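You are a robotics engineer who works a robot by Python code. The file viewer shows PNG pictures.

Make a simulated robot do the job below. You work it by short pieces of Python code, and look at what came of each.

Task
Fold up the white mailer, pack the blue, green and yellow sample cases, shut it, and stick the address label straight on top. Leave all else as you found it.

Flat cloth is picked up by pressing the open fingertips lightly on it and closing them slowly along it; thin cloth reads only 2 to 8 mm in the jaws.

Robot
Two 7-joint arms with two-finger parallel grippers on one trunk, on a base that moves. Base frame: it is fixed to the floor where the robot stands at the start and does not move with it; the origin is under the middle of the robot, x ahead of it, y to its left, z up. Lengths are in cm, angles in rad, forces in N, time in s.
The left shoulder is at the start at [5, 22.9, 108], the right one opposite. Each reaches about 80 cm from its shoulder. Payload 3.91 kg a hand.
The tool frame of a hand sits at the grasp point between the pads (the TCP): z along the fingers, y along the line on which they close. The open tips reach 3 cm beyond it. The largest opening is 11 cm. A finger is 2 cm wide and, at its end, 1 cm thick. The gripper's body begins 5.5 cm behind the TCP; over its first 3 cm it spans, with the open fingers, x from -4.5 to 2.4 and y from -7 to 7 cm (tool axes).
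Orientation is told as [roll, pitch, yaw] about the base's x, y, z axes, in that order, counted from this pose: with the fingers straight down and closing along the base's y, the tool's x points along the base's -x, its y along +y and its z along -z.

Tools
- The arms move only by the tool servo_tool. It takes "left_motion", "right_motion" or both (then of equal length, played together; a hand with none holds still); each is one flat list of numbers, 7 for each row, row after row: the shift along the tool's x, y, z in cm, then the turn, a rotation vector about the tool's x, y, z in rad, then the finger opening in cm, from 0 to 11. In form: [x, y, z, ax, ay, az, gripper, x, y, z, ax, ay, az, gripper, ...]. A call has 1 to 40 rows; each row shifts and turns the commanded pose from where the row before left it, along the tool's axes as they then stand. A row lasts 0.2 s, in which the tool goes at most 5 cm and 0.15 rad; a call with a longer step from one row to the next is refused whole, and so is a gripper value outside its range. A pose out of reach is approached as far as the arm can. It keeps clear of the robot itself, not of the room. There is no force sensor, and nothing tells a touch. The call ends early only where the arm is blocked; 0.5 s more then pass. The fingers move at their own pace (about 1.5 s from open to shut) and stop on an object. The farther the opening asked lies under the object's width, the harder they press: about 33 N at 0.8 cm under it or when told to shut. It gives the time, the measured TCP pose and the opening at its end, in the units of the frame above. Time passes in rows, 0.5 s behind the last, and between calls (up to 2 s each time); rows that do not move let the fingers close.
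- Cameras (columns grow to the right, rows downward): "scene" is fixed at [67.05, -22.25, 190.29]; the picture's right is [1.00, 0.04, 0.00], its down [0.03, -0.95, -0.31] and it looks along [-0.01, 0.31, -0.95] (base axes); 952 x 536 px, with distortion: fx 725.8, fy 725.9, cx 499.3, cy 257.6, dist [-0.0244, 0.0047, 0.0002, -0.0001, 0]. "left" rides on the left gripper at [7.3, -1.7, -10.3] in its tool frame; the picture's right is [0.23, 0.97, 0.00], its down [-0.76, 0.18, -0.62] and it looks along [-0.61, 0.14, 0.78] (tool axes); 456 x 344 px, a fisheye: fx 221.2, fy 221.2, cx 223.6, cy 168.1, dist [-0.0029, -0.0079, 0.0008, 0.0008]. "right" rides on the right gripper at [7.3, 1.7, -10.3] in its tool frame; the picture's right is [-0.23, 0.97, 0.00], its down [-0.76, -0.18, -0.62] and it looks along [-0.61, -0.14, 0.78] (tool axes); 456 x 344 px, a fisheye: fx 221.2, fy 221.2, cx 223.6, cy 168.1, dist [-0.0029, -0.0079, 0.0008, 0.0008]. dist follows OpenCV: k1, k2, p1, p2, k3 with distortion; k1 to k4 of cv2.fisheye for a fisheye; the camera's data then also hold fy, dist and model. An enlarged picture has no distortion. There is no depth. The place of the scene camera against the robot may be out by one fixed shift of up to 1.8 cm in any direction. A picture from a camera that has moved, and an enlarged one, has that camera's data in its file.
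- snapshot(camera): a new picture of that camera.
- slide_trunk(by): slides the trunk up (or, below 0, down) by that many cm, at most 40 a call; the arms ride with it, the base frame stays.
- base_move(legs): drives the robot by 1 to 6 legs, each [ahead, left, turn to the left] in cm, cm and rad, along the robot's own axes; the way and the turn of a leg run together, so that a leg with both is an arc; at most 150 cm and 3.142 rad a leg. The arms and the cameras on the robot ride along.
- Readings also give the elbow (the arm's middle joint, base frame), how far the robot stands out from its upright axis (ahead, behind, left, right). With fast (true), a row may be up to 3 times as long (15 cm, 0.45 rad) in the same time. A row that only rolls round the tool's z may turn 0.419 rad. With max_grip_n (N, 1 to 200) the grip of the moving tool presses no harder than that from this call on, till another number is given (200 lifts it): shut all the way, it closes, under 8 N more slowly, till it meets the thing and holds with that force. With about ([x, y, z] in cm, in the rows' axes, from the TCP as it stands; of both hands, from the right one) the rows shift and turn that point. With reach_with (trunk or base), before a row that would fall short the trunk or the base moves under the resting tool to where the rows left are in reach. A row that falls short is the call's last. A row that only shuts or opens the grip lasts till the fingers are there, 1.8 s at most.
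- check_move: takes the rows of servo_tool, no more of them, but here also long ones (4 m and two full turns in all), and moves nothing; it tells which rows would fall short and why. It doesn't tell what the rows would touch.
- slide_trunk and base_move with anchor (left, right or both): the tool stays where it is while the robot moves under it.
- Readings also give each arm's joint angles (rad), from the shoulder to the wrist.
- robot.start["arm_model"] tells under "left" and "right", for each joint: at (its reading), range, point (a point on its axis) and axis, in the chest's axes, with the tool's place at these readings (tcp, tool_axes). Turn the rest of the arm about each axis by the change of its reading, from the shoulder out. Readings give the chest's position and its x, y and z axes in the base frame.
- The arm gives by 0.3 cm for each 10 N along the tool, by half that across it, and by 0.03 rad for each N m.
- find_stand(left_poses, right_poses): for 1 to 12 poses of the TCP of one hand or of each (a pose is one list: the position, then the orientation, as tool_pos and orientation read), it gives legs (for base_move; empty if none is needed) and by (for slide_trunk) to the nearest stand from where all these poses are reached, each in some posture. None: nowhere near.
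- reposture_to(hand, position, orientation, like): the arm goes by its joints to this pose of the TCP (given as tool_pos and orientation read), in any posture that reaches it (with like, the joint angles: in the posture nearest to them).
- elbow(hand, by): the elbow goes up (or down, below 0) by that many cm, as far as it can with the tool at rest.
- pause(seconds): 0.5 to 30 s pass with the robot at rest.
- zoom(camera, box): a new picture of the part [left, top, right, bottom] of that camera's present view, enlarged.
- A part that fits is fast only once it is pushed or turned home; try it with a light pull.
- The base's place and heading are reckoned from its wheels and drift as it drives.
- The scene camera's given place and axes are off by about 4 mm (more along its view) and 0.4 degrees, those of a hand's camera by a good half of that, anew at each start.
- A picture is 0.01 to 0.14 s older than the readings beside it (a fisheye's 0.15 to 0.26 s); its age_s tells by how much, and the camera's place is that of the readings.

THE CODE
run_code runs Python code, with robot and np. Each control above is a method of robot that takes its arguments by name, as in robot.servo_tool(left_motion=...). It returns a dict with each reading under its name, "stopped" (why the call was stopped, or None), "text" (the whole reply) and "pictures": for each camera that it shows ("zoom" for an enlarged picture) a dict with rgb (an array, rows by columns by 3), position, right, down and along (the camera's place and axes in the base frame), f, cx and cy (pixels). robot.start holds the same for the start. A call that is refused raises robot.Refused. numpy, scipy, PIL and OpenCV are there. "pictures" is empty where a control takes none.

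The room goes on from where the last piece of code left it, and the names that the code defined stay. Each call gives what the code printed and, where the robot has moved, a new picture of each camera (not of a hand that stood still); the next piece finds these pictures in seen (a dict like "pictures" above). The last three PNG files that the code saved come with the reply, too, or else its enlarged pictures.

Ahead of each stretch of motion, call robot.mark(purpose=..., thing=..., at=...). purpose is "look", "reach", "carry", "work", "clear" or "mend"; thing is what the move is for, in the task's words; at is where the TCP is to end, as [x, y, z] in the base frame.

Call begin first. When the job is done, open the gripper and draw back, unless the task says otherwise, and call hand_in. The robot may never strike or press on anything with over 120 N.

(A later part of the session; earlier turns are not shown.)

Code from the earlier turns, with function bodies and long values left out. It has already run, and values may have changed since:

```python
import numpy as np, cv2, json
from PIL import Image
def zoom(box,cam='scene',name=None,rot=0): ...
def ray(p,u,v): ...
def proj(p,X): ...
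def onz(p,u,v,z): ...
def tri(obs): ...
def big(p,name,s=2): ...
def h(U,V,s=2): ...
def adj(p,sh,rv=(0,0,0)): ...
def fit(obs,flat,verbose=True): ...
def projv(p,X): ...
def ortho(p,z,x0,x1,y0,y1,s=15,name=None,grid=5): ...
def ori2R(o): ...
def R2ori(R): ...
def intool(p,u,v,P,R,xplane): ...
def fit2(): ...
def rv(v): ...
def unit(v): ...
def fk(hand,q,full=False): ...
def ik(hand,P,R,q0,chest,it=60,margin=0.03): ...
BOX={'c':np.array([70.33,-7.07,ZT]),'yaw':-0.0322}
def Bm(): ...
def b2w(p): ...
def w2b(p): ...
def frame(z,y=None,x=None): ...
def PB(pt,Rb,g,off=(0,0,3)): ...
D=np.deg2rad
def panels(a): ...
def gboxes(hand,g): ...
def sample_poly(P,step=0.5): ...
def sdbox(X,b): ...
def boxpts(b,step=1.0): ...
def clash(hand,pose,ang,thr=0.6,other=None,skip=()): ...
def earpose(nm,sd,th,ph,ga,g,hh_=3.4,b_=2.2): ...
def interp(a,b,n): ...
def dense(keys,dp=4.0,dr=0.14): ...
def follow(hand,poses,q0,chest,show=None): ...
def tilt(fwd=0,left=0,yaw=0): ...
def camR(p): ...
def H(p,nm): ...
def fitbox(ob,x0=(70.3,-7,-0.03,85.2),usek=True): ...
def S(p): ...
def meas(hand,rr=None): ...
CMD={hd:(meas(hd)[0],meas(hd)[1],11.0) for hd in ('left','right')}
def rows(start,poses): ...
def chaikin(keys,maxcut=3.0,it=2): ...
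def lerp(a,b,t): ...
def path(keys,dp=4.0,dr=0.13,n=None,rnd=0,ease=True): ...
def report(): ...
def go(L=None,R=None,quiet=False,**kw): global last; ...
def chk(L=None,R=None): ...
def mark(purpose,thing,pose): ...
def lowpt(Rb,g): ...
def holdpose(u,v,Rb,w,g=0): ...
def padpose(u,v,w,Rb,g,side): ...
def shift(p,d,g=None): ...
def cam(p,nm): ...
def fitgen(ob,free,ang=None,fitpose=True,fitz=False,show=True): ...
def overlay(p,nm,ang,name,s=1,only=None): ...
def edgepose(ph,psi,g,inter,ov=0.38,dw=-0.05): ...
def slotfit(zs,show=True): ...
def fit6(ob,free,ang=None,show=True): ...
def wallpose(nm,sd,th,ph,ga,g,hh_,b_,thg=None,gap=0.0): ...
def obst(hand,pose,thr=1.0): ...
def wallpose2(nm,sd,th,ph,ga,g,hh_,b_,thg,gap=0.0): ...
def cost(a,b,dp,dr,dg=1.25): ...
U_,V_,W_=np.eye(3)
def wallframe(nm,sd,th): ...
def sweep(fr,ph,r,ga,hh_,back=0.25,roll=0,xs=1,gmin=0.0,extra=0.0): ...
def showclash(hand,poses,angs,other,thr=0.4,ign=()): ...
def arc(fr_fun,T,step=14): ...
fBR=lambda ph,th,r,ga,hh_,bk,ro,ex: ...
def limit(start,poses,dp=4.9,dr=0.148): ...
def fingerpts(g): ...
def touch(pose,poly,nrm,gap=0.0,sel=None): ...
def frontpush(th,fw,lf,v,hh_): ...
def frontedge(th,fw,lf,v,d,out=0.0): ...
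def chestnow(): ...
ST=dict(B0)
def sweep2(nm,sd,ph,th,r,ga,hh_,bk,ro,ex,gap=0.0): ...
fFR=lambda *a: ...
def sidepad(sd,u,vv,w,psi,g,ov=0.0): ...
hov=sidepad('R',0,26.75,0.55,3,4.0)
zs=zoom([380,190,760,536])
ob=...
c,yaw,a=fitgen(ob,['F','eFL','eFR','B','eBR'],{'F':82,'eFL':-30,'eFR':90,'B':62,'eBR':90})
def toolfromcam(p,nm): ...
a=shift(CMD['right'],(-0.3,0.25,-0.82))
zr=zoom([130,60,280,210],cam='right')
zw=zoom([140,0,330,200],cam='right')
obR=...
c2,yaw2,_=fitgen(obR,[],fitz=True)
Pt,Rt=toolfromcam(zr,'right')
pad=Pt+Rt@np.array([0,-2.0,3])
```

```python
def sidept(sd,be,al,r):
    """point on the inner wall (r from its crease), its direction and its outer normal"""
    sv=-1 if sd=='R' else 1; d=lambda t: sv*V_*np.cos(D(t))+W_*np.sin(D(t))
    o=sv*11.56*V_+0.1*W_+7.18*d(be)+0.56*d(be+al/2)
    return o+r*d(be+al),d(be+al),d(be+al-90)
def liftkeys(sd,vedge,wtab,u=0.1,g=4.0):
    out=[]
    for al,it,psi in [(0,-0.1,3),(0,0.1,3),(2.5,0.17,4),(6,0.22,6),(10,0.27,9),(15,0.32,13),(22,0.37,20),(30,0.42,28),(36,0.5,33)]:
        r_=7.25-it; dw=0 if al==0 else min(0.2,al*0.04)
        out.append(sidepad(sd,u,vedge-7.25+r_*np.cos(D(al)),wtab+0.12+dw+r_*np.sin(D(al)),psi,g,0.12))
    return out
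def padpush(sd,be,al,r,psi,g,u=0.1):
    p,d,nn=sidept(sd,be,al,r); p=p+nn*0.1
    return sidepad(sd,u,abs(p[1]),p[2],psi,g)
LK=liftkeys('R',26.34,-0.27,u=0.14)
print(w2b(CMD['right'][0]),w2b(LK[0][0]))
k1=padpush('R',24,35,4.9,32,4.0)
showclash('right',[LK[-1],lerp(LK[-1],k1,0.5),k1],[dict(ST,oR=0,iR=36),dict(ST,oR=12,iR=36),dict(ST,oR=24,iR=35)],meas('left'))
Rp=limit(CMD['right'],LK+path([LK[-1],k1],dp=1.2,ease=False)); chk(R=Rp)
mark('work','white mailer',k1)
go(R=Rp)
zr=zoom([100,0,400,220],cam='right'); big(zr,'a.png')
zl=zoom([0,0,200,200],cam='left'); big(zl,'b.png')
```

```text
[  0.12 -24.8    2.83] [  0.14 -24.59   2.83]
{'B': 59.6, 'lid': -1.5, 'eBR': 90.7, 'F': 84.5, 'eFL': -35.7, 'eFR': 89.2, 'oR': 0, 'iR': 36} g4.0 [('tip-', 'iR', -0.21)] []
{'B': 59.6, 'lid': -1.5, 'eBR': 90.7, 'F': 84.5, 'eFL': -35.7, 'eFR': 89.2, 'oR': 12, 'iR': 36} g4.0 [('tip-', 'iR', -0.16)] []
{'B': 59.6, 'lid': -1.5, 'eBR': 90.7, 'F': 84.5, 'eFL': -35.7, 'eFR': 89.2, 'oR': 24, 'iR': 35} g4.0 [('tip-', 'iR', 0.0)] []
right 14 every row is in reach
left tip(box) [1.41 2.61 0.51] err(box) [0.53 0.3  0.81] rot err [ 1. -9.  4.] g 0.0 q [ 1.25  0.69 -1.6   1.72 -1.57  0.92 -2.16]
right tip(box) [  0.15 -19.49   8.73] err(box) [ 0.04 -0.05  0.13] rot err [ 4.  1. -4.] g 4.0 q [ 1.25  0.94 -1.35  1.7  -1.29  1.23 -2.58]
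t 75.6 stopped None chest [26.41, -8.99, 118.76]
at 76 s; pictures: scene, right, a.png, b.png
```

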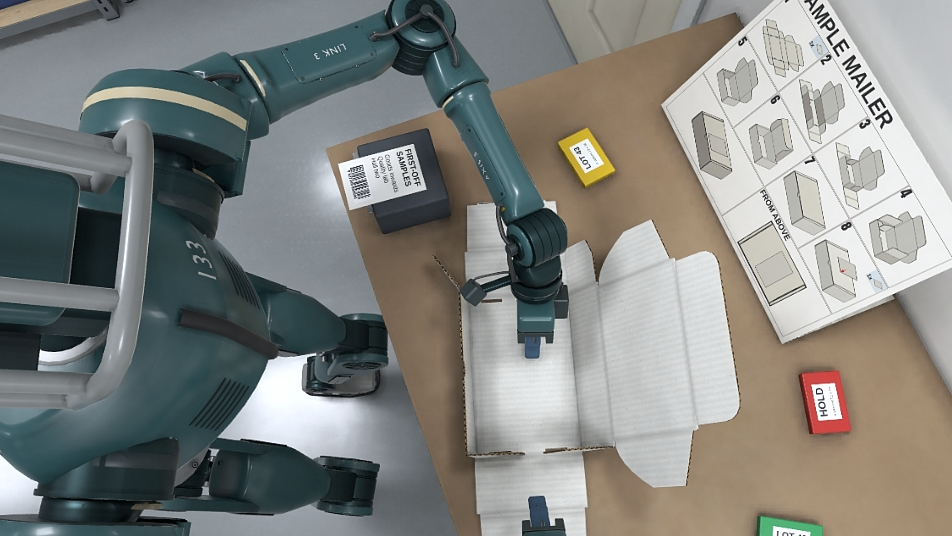

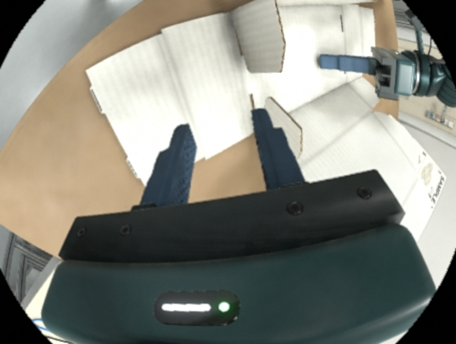

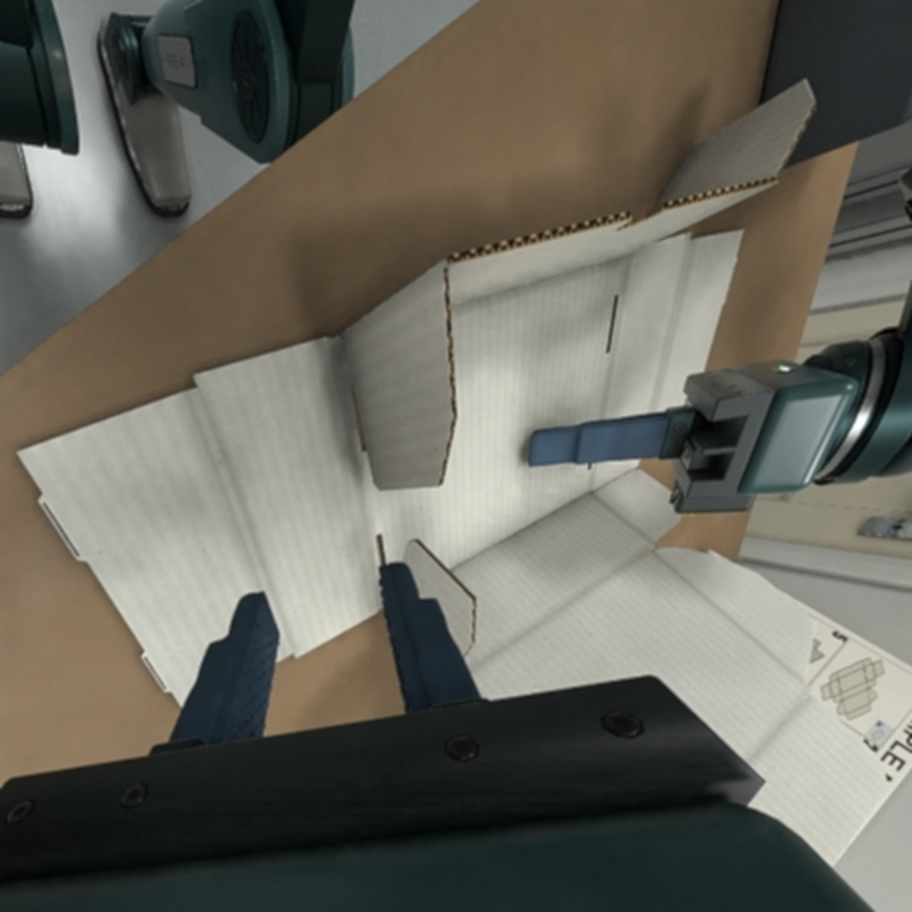

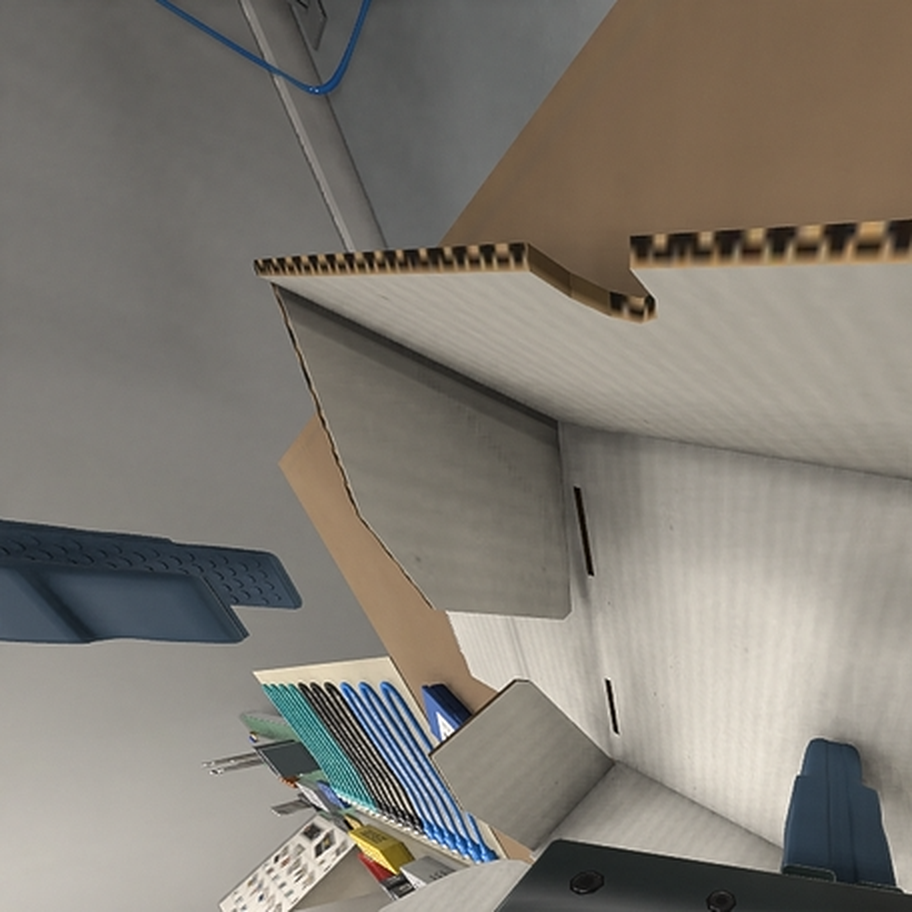

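```python
z3=zoom([75,5,215,190],cam='right'); big(z3,'a.png')
zs=zoom([440,421,640,536]); Image.fromarray(zs['rgb']).save('b.png')
z4=zoom([40,20,110,120],cam='left'); big(z4,'c.png')
obR=[('right',zr,h(17,452),('iR',3)),('right',zr,h(194,374),('oR',3)),('right',zr,h(294,658),('oR',2)),('right',zr,h(616,294),(-5.48,10.98)),('right',zr,h(609,353),(-2.38,10.98)),('right',zr,h(379,535),(2.38,-10.98)),('right',zr,h(742,230),(-6.85,26.39))]
fitgen(obR,['oR','iR'],{'oR':0,'iR':0},fitz=True);
```

```text
c [71.02 -6.5  85.29] yaw 0.0902 {'oR': -1.3, 'iR': -4.6} res [0.03 0.07 0.07 0.09 0.08 0.04 0.04]
at 76 s; pictures: a.png, b.png, c.png
```

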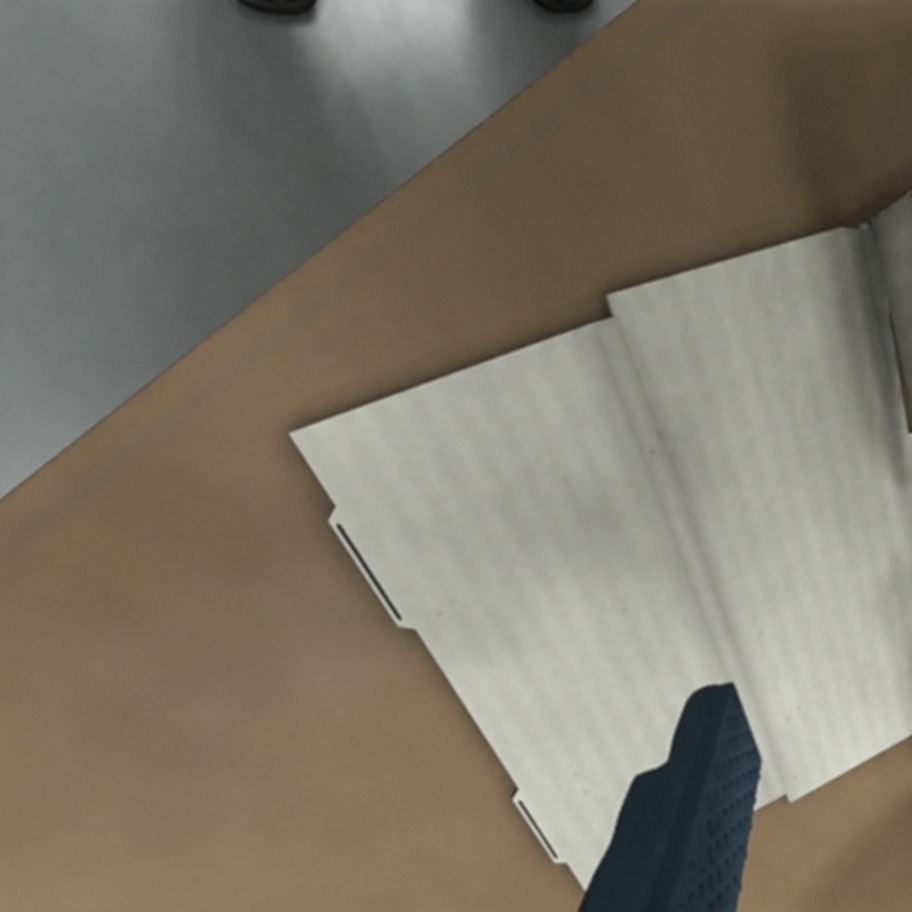

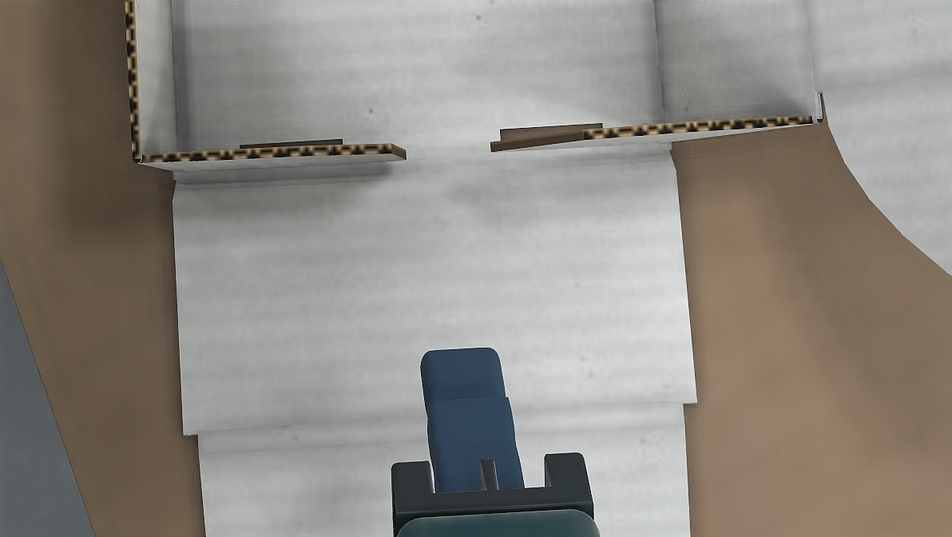

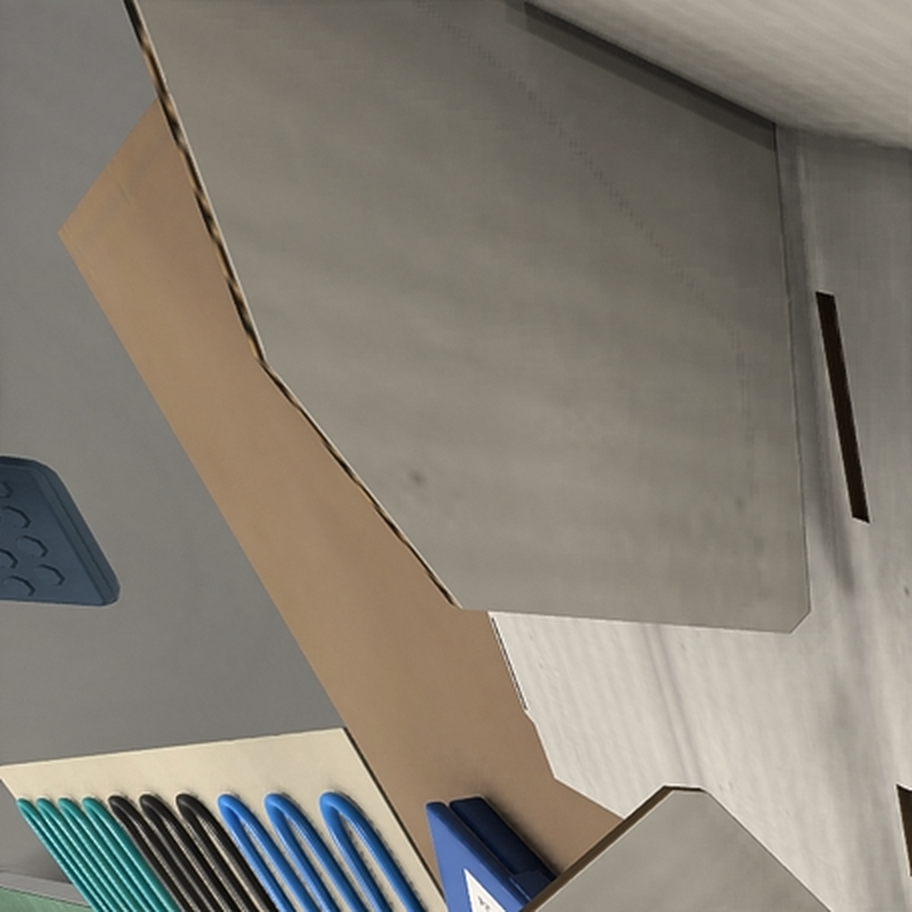

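```python
RRh=tilt(0,-12); Rh=holdpose(0.3,-0.8,RRh,-0.45)
T=[(0,59.5,4.9,28,4.0,0.3,16,0.9),(15,62,4.7,25,3.8,0.3,14,0),(45,64,4.6,21,3.6,0.7,12,0),(75,64,4.5,19,3.6,1.1,12,0),(95,64,4.3,17,3.7,1.1,12,0),(120,69,4.0,14,3.7,0.5,9,0),(150,78,3.6,12,3.9,0.1,3,0),(178,82,3.3,11,4.0,0.0,0,0)]
fBL=lambda ph,th,r,ga,hh_,bk,ro,ex: sweep(wallframe('B','L',th),ph,r,ga,hh_,bk,ro,extra=ex)
KS=[fBL(*t) for t in T]
showclash('left',KS,[dict(ST,B=t[1],eBL=t[0]) for t in T],Rh,ign=[('tip','eBL'),('roo','eBL')])
print(clash('right',Rh,dict(ST,eBL=130),skip=('base',)))
l0=CMD['left']; a2=(KS[0][0]-KS[0][1][:,2]*4.0,KS[0][1],0.0)
lm=lerp(l0,a2,0.55); lm=shift(lm,(-1.5,3.5,3.5))
Lp=path([l0,shift(l0,(0,1.5,3.0)),lm,shift(a2,(-0.8,1.0,0.8)),KS[0]],dp=3.6,rnd=1.5)
r0=CMD['right']
Rp=path([r0,PB((0,-12,11.5),tilt(0,-22),0.5),PB((0.3,-2.5,9),tilt(0,-14),0),shift(Rh,(0,0,2)),Rh],dp=3.6,rnd=2,n=len(Lp))
print(len(Lp),len(Rp))
for a_,b_ in zip(Lp,Rp): print(w2b(a_[0]+3*a_[1][:,2]),clash('left',a_,ST,thr=0.4,other=b_),obst('left',a_),clash('right',b_,ST,thr=0.5,skip=('base',)))
foldL=arc(fBL,T)
chk(limit(l0,Lp+foldL),Rp)
```

```text
{'B': 59.5, 'lid': -1.5, 'eBR': 90.7, 'F': 84.5, 'eFL': -35.7, 'eFR': 89.2, 'eBL': 0} g0.0 [] []
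{'B': 62, 'lid': -1.5, 'eBR': 90.7, 'F': 84.5, 'eFL': -35.7, 'eFR': 89.2, 'eBL': 15} g0.5 [] []
{'B': 64, 'lid': -1.5, 'eBR': 90.7, 'F': 84.5, 'eFL': -35.7, 'eFR': 89.2, 'eBL': 45} g3.1 [] []
{'B': 64, 'lid': -1.5, 'eBR': 90.7, 'F': 84.5, 'eFL': -35.7, 'eFR': 89.2, 'eBL': 75} g5.0 [] []
{'B': 64, 'lid': -1.5, 'eBR': 90.7, 'F': 84.5, 'eFL': -35.7, 'eFR': 89.2, 'eBL': 95} g5.1 [] []
{'B': 69, 'lid': -1.5, 'eBR': 90.7, 'F': 84.5, 'eFL': -35.7, 'eFR': 89.2, 'eBL': 120} g3.9 [('tip-', 'B', 0.25)] []
{'B': 78, 'lid': -1.5, 'eBR': 90.7, 'F': 84.5, 'eFL': -35.7, 'eFR': 89.2, 'eBL': 150} g2.1 [('tip-', 'B', 0.02), ('root-', 'B', 0.02)] []
{'B': 82, 'lid': -1.5, 'eBR': 90.7, 'F': 84.5, 'eFL': -35.7, 'eFR': 89.2, 'eBL': 178} g0.3 [('tip+', 'B', 0.12), ('root+', 'B', 0.12), ('tip-', 'B', -0.0), ('root-', 'B', -0.0)] []
[('tip+', 'table', -0.18), ('tip-', 'table', -0.38)]
18 18
[0.86 3.24 1.49] [] [] []
[1.26 5.06 2.86] [] [] []
[1.69 6.52 3.34] [] [] []
[2.14 7.9  3.69] [] [] []
[2.6  9.27 4.04] [] [] []
[ 3.07 10.64  4.4 ] [] [] []
[ 3.56 12.    4.77] [] [] []
[ 4.08 13.31  5.1 ] [] [] []
[ 4.65 14.54  5.39] [] [] []
[ 5.33 15.58  5.52] [] [] []
[ 6.1  16.47  5.55] [] [] []
[ 6.91 17.3   5.53] [] [] []
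[ 7.76 18.07  5.46] [] [] []
[ 8.63 18.85  5.39] [] [] []
[ 9.53 19.44  5.2 ] [] [] []
[10.47 19.64  4.78] [] [] []
[11.   17.51  3.34] [('tip+', 'eBL', 0.09)] [] [('tip-', 'table', 0.37)]
[11.1  16.2   2.58] [('tip+', 'eBL', 0.37), ('root+', 'eBL', 0.09)] [] [('tip+', 'table', -0.18), ('tip-', 'table', -0.38)]
left 35 every row is in reach
right 18 every row is in reach
at 76 s; pictures: scene
```

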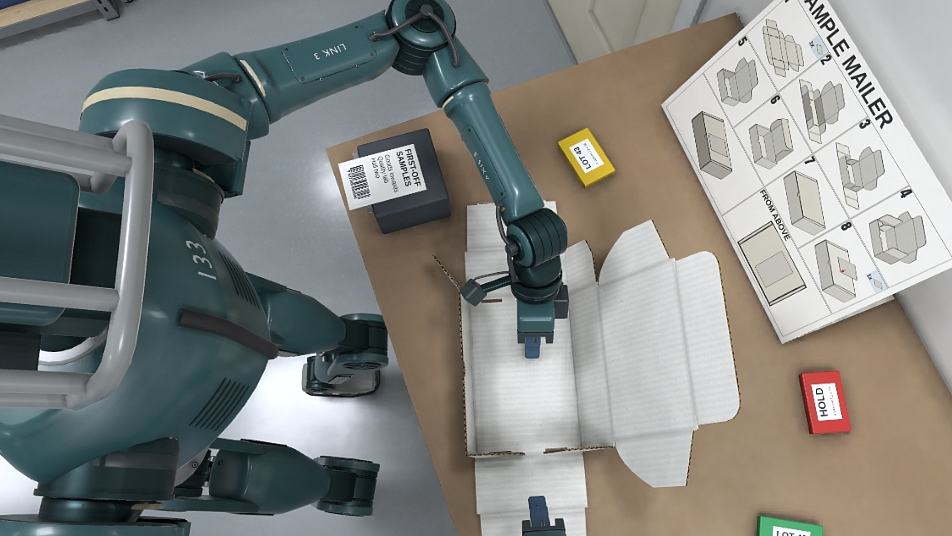

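```python
a2=shift(a2,(0.5,0.3,0.0))
Lp=path([l0,shift(l0,(0,1.0,3.0)),lm,shift(a2,(-1.5,1.2,0.8)),a2],dp=3.6,rnd=1.5)
Rp=path([r0,PB((0,-12,11.5),tilt(0,-22),0.5),PB((0.3,-2.5,9),tilt(0,-14),0),shift(Rh,(0,0,2)),Rh],dp=3.6,rnd=2,n=len(Lp))
print([clash('left',a_,ST,thr=0.4,other=b_)+obst('left',a_) for a_,b_ in zip(Lp,Rp)])
mark('reach','white mailer',a2)
go(Lp,Rp)
zl=zoom([90,0,360,200],cam='left'); big(zl,'a.png')
zs=zoom([380,190,760,536]); Image.fromarray(zs['rgb']).save('c.png')
```

```text
[[], [], [], [], [], [], [], [], [], [], [], [], [], [], [], [], []]
left tip(box) [12.21 20.1   4.51] err(box) [0.13 0.06 0.13] rot err [7. 3. 3.] g 0.0 q [ 1.14  0.75 -1.42  0.78 -0.58  1.43 -1.57]
right tip(box) [ 0.49 -0.79  0.31] err(box) [ 0.17 -0.    0.59] rot err [ 6. -6. -3.] g 0.0 q [ 1.31  0.3  -1.62  1.53 -1.73  1.23 -2.  ]
t 79.6 stopped None chest [26.55, -9.05, 119.14]
at 80 s; pictures: scene, right, left, a.png, c.png
```

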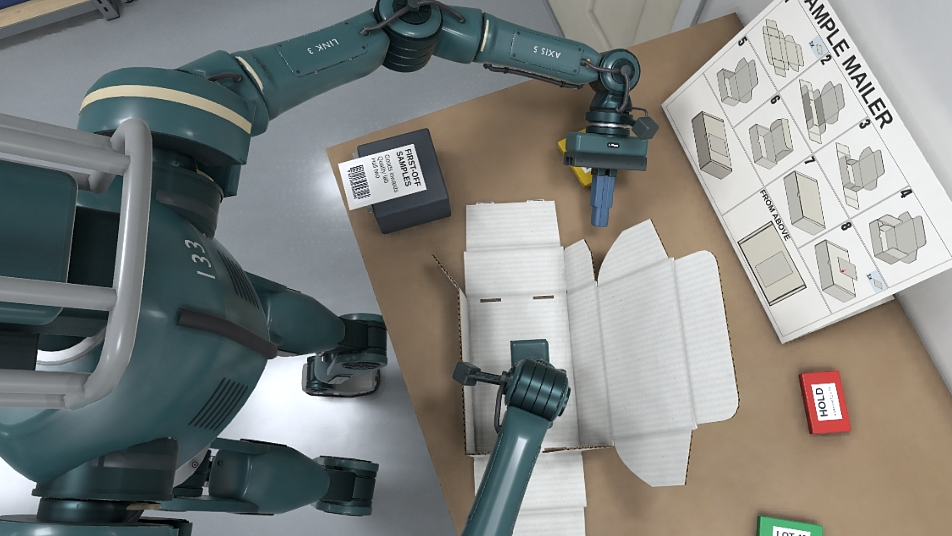

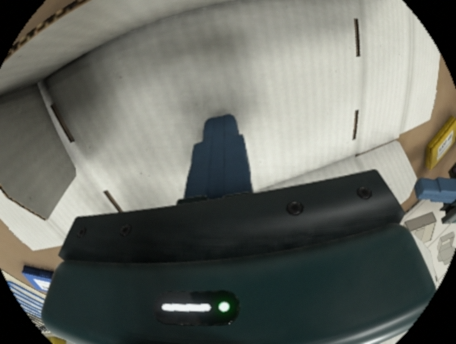

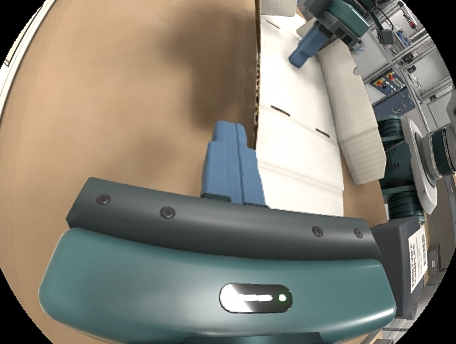

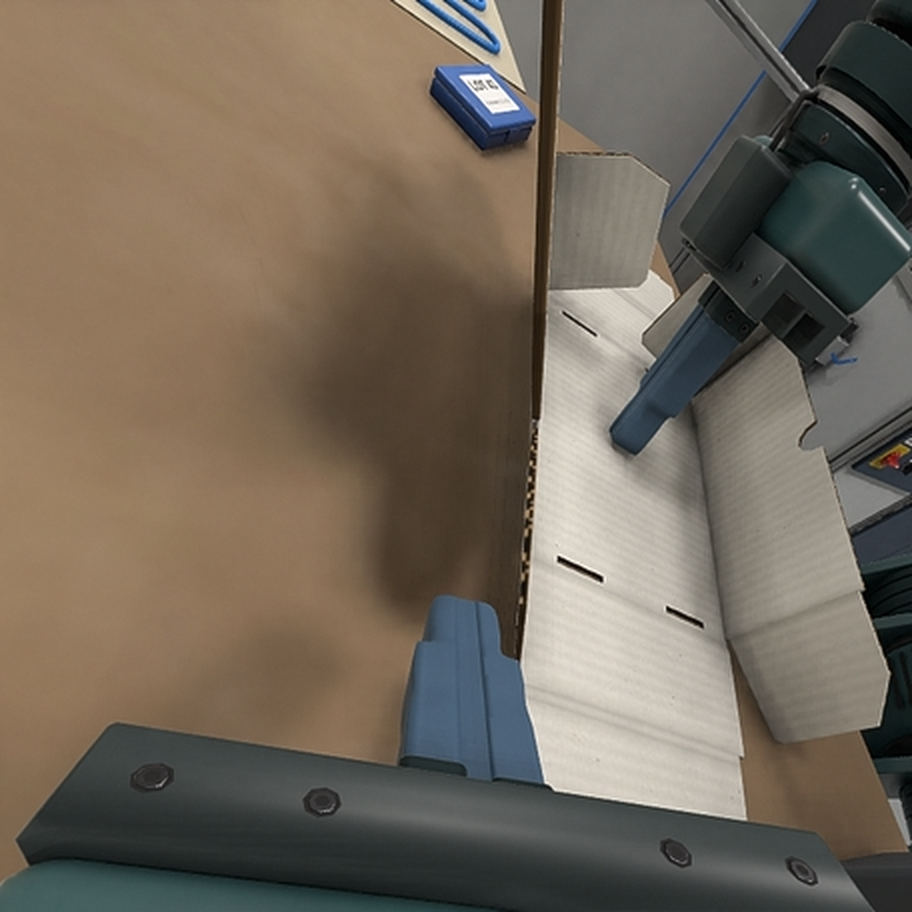

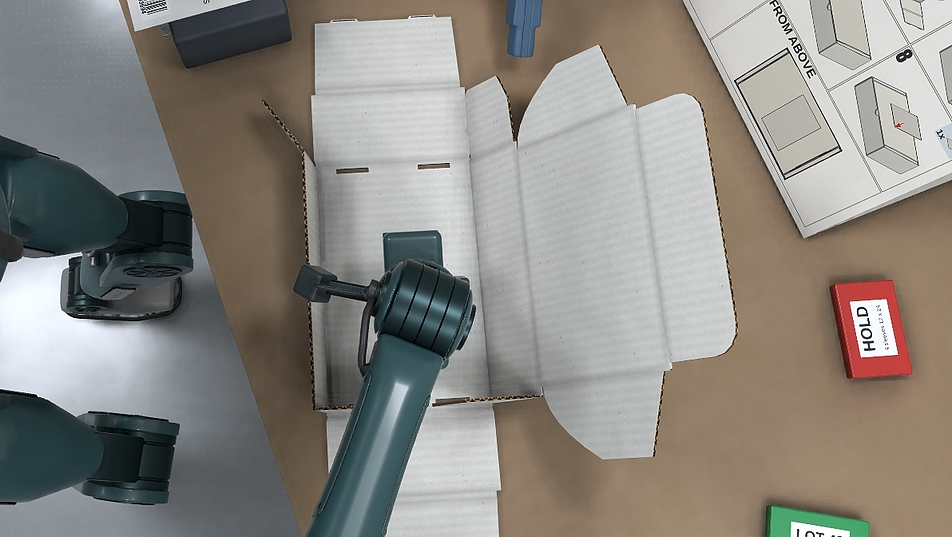

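```python
ob=[('scene',zs,(500,490),(7.56,-18.82)),('scene',zs,(315,23),(-6.85,26.39)),('scene',zs,(451,16),(6.85,26.39)),('scene',zs,(353,171),(-3.94,10.98)),('scene',zs,(433.5,166.5),(3.94,10.98)),
('scene',zs,(263,100),('eFL',3)),('scene',zs,(314,409),('F',3)),('scene',zs,(541,396),('B',3)),('scene',zs,(496,76),('eBL',3)),('scene',zs,(635,104),('lid',2))]
c,yaw,a=fitgen(ob,['F','eFL','B','eBL','lid'],{'F':82,'eFL':-30,'B':62,'eBL':0,'lid':0}); BOX['c']=c; BOX['yaw']=yaw; ST.update(a)
KS=[fBL(*t) for t in T]; foldL=arc(fBL,T)
Tb=[T[-1],(150,73,3.7,12,3.9,0.4,7,0),(110,63,4.3,17,3.8,1.1,14,0),(76,60,5.0,24,3.9,1.3,16,0.5)]
unfL=arc(fBL,Tb,22)
TF=[(-36,84,5.0,62,3.6,0.3,0,0.9),(-15,82,4.9,62,3.4,0.3,0,0),(15,78,4.8,62,3.3,0.5,0,0),(45,76,4.7,62,3.3,0.9,0,0),(75,74,4.6,62,3.3,1.2,0,0),(95,73,4.5,62,3.3,1.2,0,0),(120,74,4.3,62,3.3,0.7,0,0),(150,78,4.1,62,3.3,0.1,0,0),(178,81,4.0,62,3.3,0.0,0,0)]
fFL=lambda *a: sweep2('F','L',*a)
KF=[fFL(*t) for t in TF]
showclash('left',KF,[dict(ST,eBL=88,F=t[1],eFL=t[0]) for t in TF],meas('right'),ign=[('tip','eFL'),('roo','eFL')])
u0=unfL[-1]; ab=(KF[0][0]-KF[0][1][:,2]*5.5+Bm()@np.array([-0.3,0,0]),KF[0][1],0)
tr=path([u0,shift(u0,(-0.5,2.2,1.2),4.0),shift(lerp(u0,ab,0.5),(0,2.5,4.5),1.0),shift(ab,(1.0,0,1.0)),ab],dp=3.8,rnd=2)
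S2=dict(ST,eBL=86)
print([clash('left',p,S2,thr=0.4,other=meas('right'))+obst('left',p) for p in tr])
Lp=limit(CMD['left'],path([CMD['left'],KS[0]],dp=2)[:-1]+[KS[0]]+foldL+[foldL[-1]]*3+unfL)
chk(Lp+tr+limit(ab,KF))
```

```text
c [70.85 -6.33 85.1 ] yaw 0.0875 {'F': 83.4, 'eFL': -34.7, 'B': 60.0, 'eBL': -0.0, 'lid': -4.1} res [0.03 0.05 0.06 0.09 0.05 0.08 0.04 0.05 0.06 0.01]
{'B': 60.0, 'lid': -4.1, 'eBR': 90.7, 'F': 84, 'eFL': -36, 'eFR': 89.2, 'eBL': 88} g0.0 [] []
{'B': 60.0, 'lid': -4.1, 'eBR': 90.7, 'F': 82, 'eFL': -15, 'eFR': 89.2, 'eBL': 88} g0.0 [] []
{'B': 60.0, 'lid': -4.1, 'eBR': 90.7, 'F': 78, 'eFL': 15, 'eFR': 89.2, 'eBL': 88} g0.7 [] [('body', 'disp', 0.76)]
{'B': 60.0, 'lid': -4.1, 'eBR': 90.7, 'F': 76, 'eFL': 45, 'eFR': 89.2, 'eBL': 88} g3.1 [] []
{'B': 60.0, 'lid': -4.1, 'eBR': 90.7, 'F': 74, 'eFL': 75, 'eFR': 89.2, 'eBL': 88} g5.0 [] []
{'B': 60.0, 'lid': -4.1, 'eBR': 90.7, 'F': 73, 'eFL': 95, 'eFR': 89.2, 'eBL': 88} g5.4 [] []
{'B': 60.0, 'lid': -4.1, 'eBR': 90.7, 'F': 74, 'eFL': 120, 'eFR': 89.2, 'eBL': 88} g4.6 [] []
{'B': 60.0, 'lid': -4.1, 'eBR': 90.7, 'F': 78, 'eFL': 150, 'eFR': 89.2, 'eBL': 88} g2.6 [('tip+', 'F', 0.1), ('root+', 'F', 0.1)] []
{'B': 60.0, 'lid': -4.1, 'eBR': 90.7, 'F': 81, 'eFL': 178, 'eFR': 89.2, 'eBL': 88} g0.4 [('tip+', 'F', -0.0), ('root+', 'F', -0.0), ('tip-', 'F', 0.17), ('root-', 'F', 0.17)] []
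[[], [], [], [], [], [], [], [], []]
left 49 every row is in reach
at 80 s; pictures: scene
```

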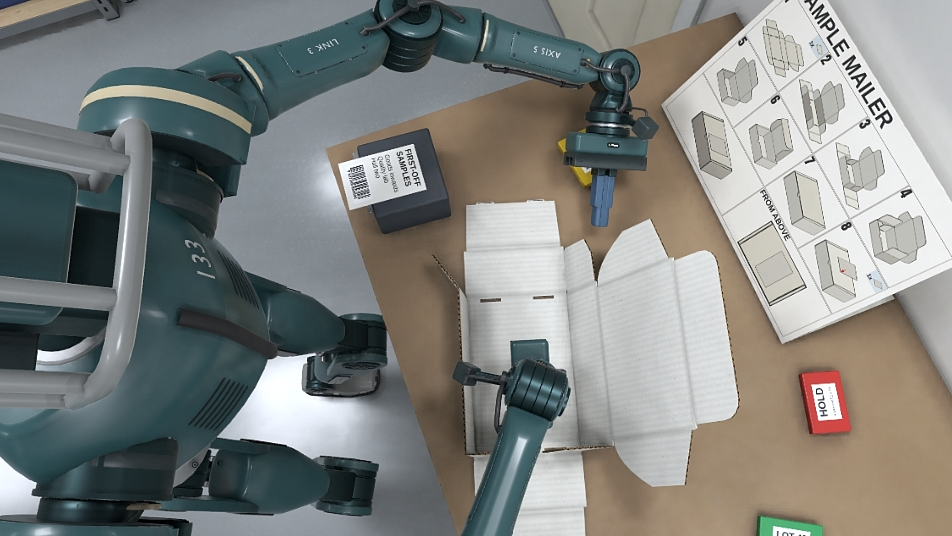

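```python
TF=[(-36,84,5.0,72,3.8,0.3,2,0.9),(-15,82,4.9,72,3.6,0.3,4,0),(15,78,4.8,72,3.5,0.5,7,0),(45,76,4.7,70,3.4,0.9,7,0),(75,74,4.6,68,3.3,1.3,7,0),(95,73,4.5,66,3.3,1.3,6,0),(120,74,4.3,64,3.3,0.8,4,0),(150,78,4.1,62,3.3,0.1,1,0),(178,81,4.0,62,3.3,0.0,0,0)]
KF=[fFL(*t) for t in TF]
showclash('left',KF,[dict(ST,eBL=88,F=t[1],eFL=t[0]) for t in TF],meas('right'),ign=[('tip','eFL'),('roo','eFL')])
print([obst('left',p,2.5) for p in KF])
ab=(KF[0][0]-KF[0][1][:,2]*5.0+Bm()@np.array([-0.3,0,0]),KF[0][1],0)
tr=path([u0,shift(u0,(-0.5,2.2,1.2),4.0),shift(lerp(u0,ab,0.5),(0,2.5,4.5),1.0),shift(ab,(1.0,0,1.0)),ab],dp=3.8,rnd=2)
print([clash('left',p,S2,thr=0.4,other=meas('right'))+obst('left',p) for p in tr])
mark('work','white mailer',foldL[-1])
go(Lp)
mark('reach','white mailer',ab)
go(tr)
zl=zoom([90,0,360,200],cam='left'); big(zl,'a.png')
zs=zoom([380,190,760,536]); Image.fromarray(zs['rgb']).save('c.png')
```

```text
{'B': 60.0, 'lid': -4.1, 'eBR': 90.7, 'F': 84, 'eFL': -36, 'eFR': 89.2, 'eBL': 88} g0.0 [] []
{'B': 60.0, 'lid': -4.1, 'eBR': 90.7, 'F': 82, 'eFL': -15, 'eFR': 89.2, 'eBL': 88} g0.0 [] []
{'B': 60.0, 'lid': -4.1, 'eBR': 90.7, 'F': 78, 'eFL': 15, 'eFR': 89.2, 'eBL': 88} g0.6 [] []
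{'B': 60.0, 'lid': -4.1, 'eBR': 90.7, 'F': 76, 'eFL': 45, 'eFR': 89.2, 'eBL': 88} g3.1 [] []
{'B': 60.0, 'lid': -4.1, 'eBR': 90.7, 'F': 74, 'eFL': 75, 'eFR': 89.2, 'eBL': 88} g5.1 [] []
{'B': 60.0, 'lid': -4.1, 'eBR': 90.7, 'F': 73, 'eFL': 95, 'eFR': 89.2, 'eBL': 88} g5.5 [] []
{'B': 60.0, 'lid': -4.1, 'eBR': 90.7, 'F': 74, 'eFL': 120, 'eFR': 89.2, 'eBL': 88} g4.7 [] []
{'B': 60.0, 'lid': -4.1, 'eBR': 90.7, 'F': 78, 'eFL': 150, 'eFR': 89.2, 'eBL': 88} g2.6 [('tip+', 'F', 0.05), ('root+', 'F', 0.03)] []
{'B': 60.0, 'lid': -4.1, 'eBR': 90.7, 'F': 81, 'eFL': 178, 'eFR': 89.2, 'eBL': 88} g0.4 [('tip+', 'F', -0.0), ('root+', 'F', -0.0), ('tip-', 'F', 0.17), ('root-', 'F', 0.17)] []
[[], [], [], [], [], [], [], [], []]
[[], [], [], [], [], [], [], [], [], []]
left tip(box) [ 8.71 13.57  4.96] err(box) [ 0.22 -0.02  0.1 ] rot err [ 7. -0.  2.] g 5.53 q [ 1.06  0.84 -1.4   1.16 -0.55  1.17 -1.49]
right tip(box) [ 0.63 -0.98  0.3 ] err(box) [ 0.15 -0.11  0.58] rot err [  4. -10.  -4.] g 0.0 q [ 1.32  0.3  -1.62  1.54 -1.73  1.24 -2.  ]
t 86.1 stopped None chest [26.5, -9.01, 119.08]
left tip(box) [-13.22  15.79   8.38] err(box) [0.15 0.01 0.28] rot err [ 6. -1. -1.] g 0.03 q [ 1.46  1.25 -1.67  2.5  -1.76  1.16 -0.23]
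right tip(box) [ 0.63 -0.98  0.3 ] err(box) [ 0.16 -0.11  0.58] rot err [ 3. -6. -4.] g 0.0 q [ 1.32  0.3  -1.62  1.53 -1.73  1.24 -2.  ]
t 88.5 stopped None chest [26.51, -9.04, 118.98]
at 88 s; pictures: scene, left, a.png, c.png
```

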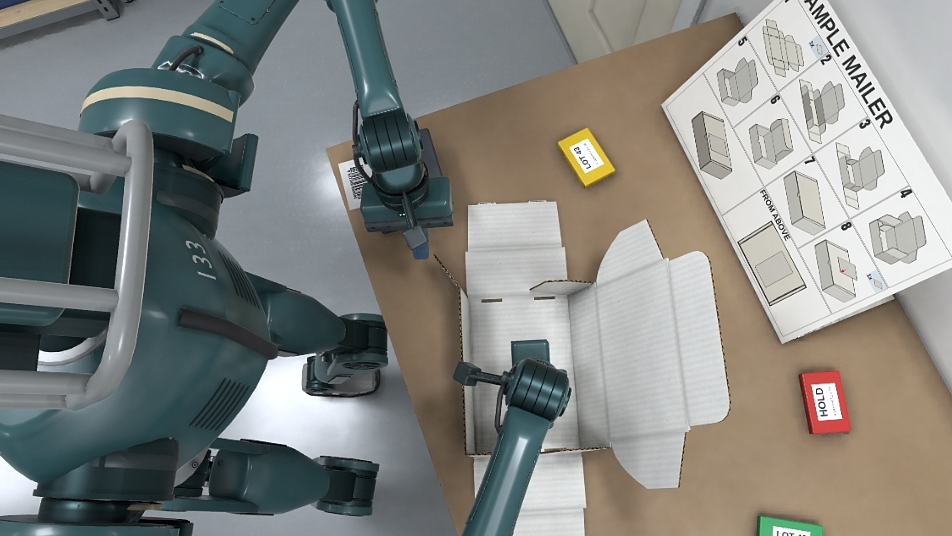

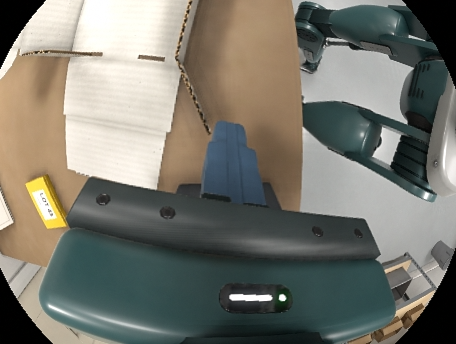

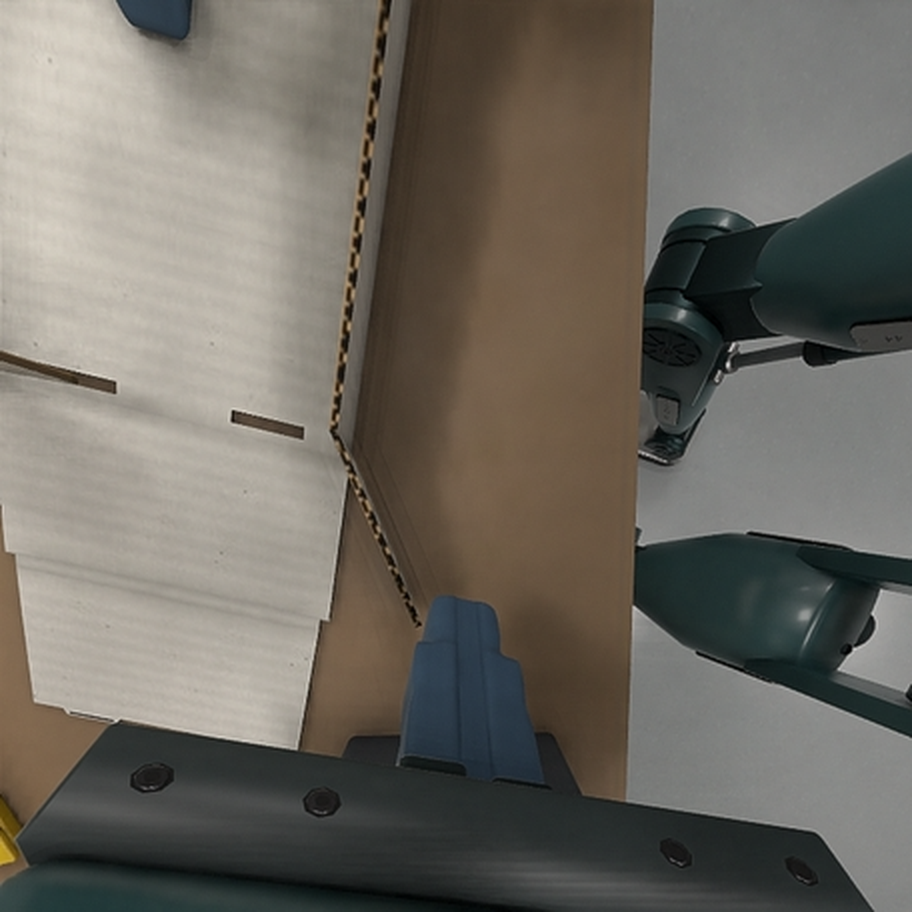

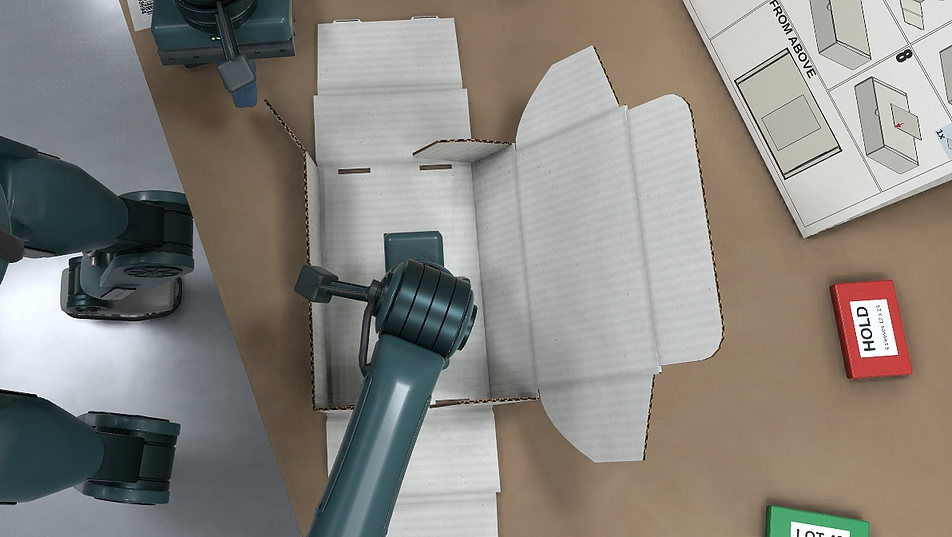

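```python
ob=[('scene',zs,(501,492),(7.56,-18.82)),('scene',zs,(318,24),(-6.85,26.39)),('scene',zs,(454,17),(6.85,26.39)),('scene',zs,(354.5,171.5),(-3.94,10.98)),('scene',zs,(435.5,167),(3.94,10.98)),
('scene',zs,(265,100),('eFL',3)),('scene',zs,(314,410),('F',3)),('scene',zs,(538,398),('B',3)),('scene',zs,(414,153),('eBL',2)),('scene',zs,(626,106),('lid',2))]
c,yaw,a=fitgen(ob,['F','eFL','B','eBL','lid'],{'F':82,'eFL':-30,'B':62,'eBL':90,'lid':0}); BOX['c']=c; BOX['yaw']=yaw; ST.update(a)
KF=[fFL(*t) for t in TF]; foldF=arc(fFL,TF,15)
Tb=[TF[-1],(150,76,4.1,62,3.4,0.5,2,0),(110,72,4.5,64,3.6,1.3,6,0),(76,71,4.9,66,4.0,1.5,7,0.5)]
unfF=arc(fFL,Tb,22); u0=unfF[-1]
upL=(u0[0]-u0[1][:,2]*5.2+Bm()@np.array([1.5,0,0]),u0[1],7.0)
Lp=limit(CMD['left'],path([CMD['left'],KF[0]],dp=2.5)+foldF+[foldF[-1]]*3+unfF+path([u0,upL],dp=2.5)); chk(Lp)
```

```text
c [70.99 -6.43 85.1 ] yaw 0.0812 {'F': 82.9, 'eFL': -34.6, 'B': 62.7, 'eBL': 89.0, 'lid': -3.1} res [0.04 0.01 0.08 0.03 0.06 0.05 0.01 0.09 0.08 0.12]
left 33 every row is in reach
at 88 s; pictures: scene
```

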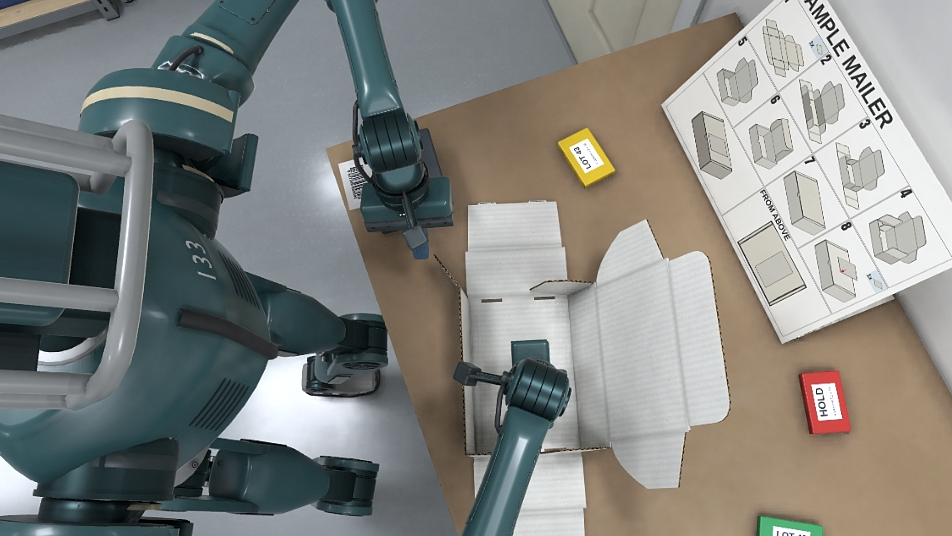

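```python
mark('work','white mailer',foldF[-1])
go(Lp)
dg=np.array([-3.6,-3.0,0])
hovL=PB(np.array([0.3,11.6,10.2])+dg,tilt(0,8,90),10.0)
Lp2=path([CMD['left'],shift(lerp(CMD['left'],hovL,0.5),(0,0.5,1.0)),hovL],dp=2.0,rnd=1.5)
Rp2=path([CMD['right'],shift(CMD['right'],dg)],dp=1.0,n=len(Lp2))
print([clash('left',a_,dict(ST,eFL=89,F=75),thr=0.3,other=b_) for a_,b_ in zip(Lp2,Rp2)])
chk(Lp2,Rp2)
zs=zoom([380,190,760,536]); Image.fromarray(zs['rgb']).save('c.png')
```

```text
left tip(box) [-7.13 16.25  9.33] err(box) [0.08 0.09 0.1 ] rot err [ 3. -1.  2.] g 7.02 q [ 1.43  1.3  -1.63  2.37 -1.75  1.   -0.45]
right tip(box) [ 0.42 -0.99  0.29] err(box) [ 0.08 -0.21  0.57] rot err [ 1. -5. -5.] g 0.0 q [ 1.32  0.3  -1.62  1.53 -1.73  1.24 -2.  ]
t 95.7 stopped None chest [26.5, -9.07, 119.09]
[[], [], [], [], [], [], []]
left 7 every row is in reach
right 7 every row is in reach
at 96 s; pictures: scene, left, c.png
```

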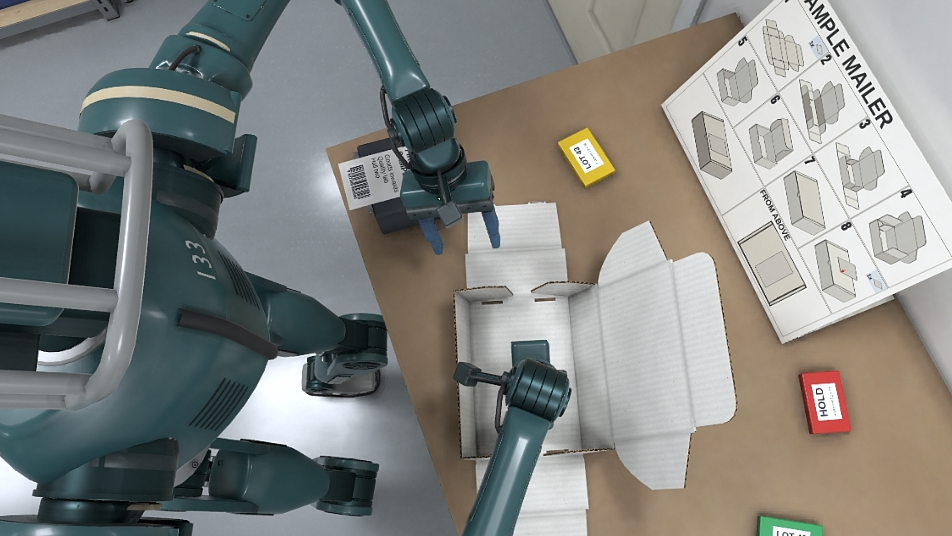

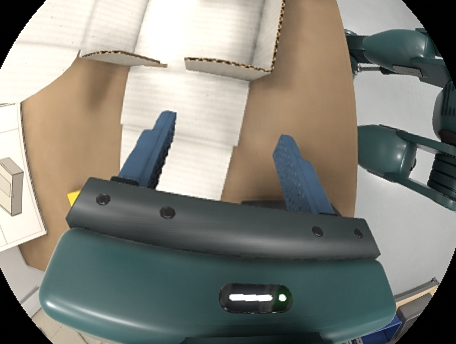

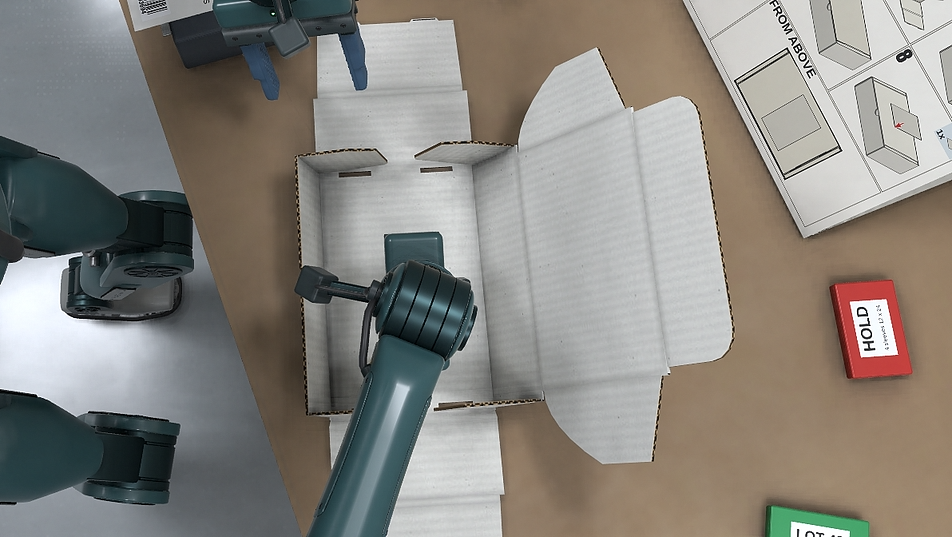

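```python
mark('carry','white mailer',Rp2[-1])
go(Lp2,Rp2)
zl=zoom([90,0,360,200],cam='left'); big(zl,'a.png')
zs=zoom([380,210,760,536]); Image.fromarray(zs['rgb']).save('c.png')
```

```text
left tip(box) [-3.13  8.63 10.4 ] err(box) [0.17 0.02 0.2 ] rot err [ 4.  0. -0.] g 10.0 q [ 1.58  0.73 -1.64  2.   -1.56  1.38 -0.23]
right tip(box) [-2.97 -3.52  0.3 ] err(box) [0.27 0.22 0.58] rot err [12. -9. -5.] g 0.0 q [ 1.31  0.43 -1.64  1.74 -1.77  1.23 -1.92]
t 97.8 stopped None chest [26.55, -9.0, 118.84]
at 98 s; pictures: scene, right, left, a.png, c.png
```

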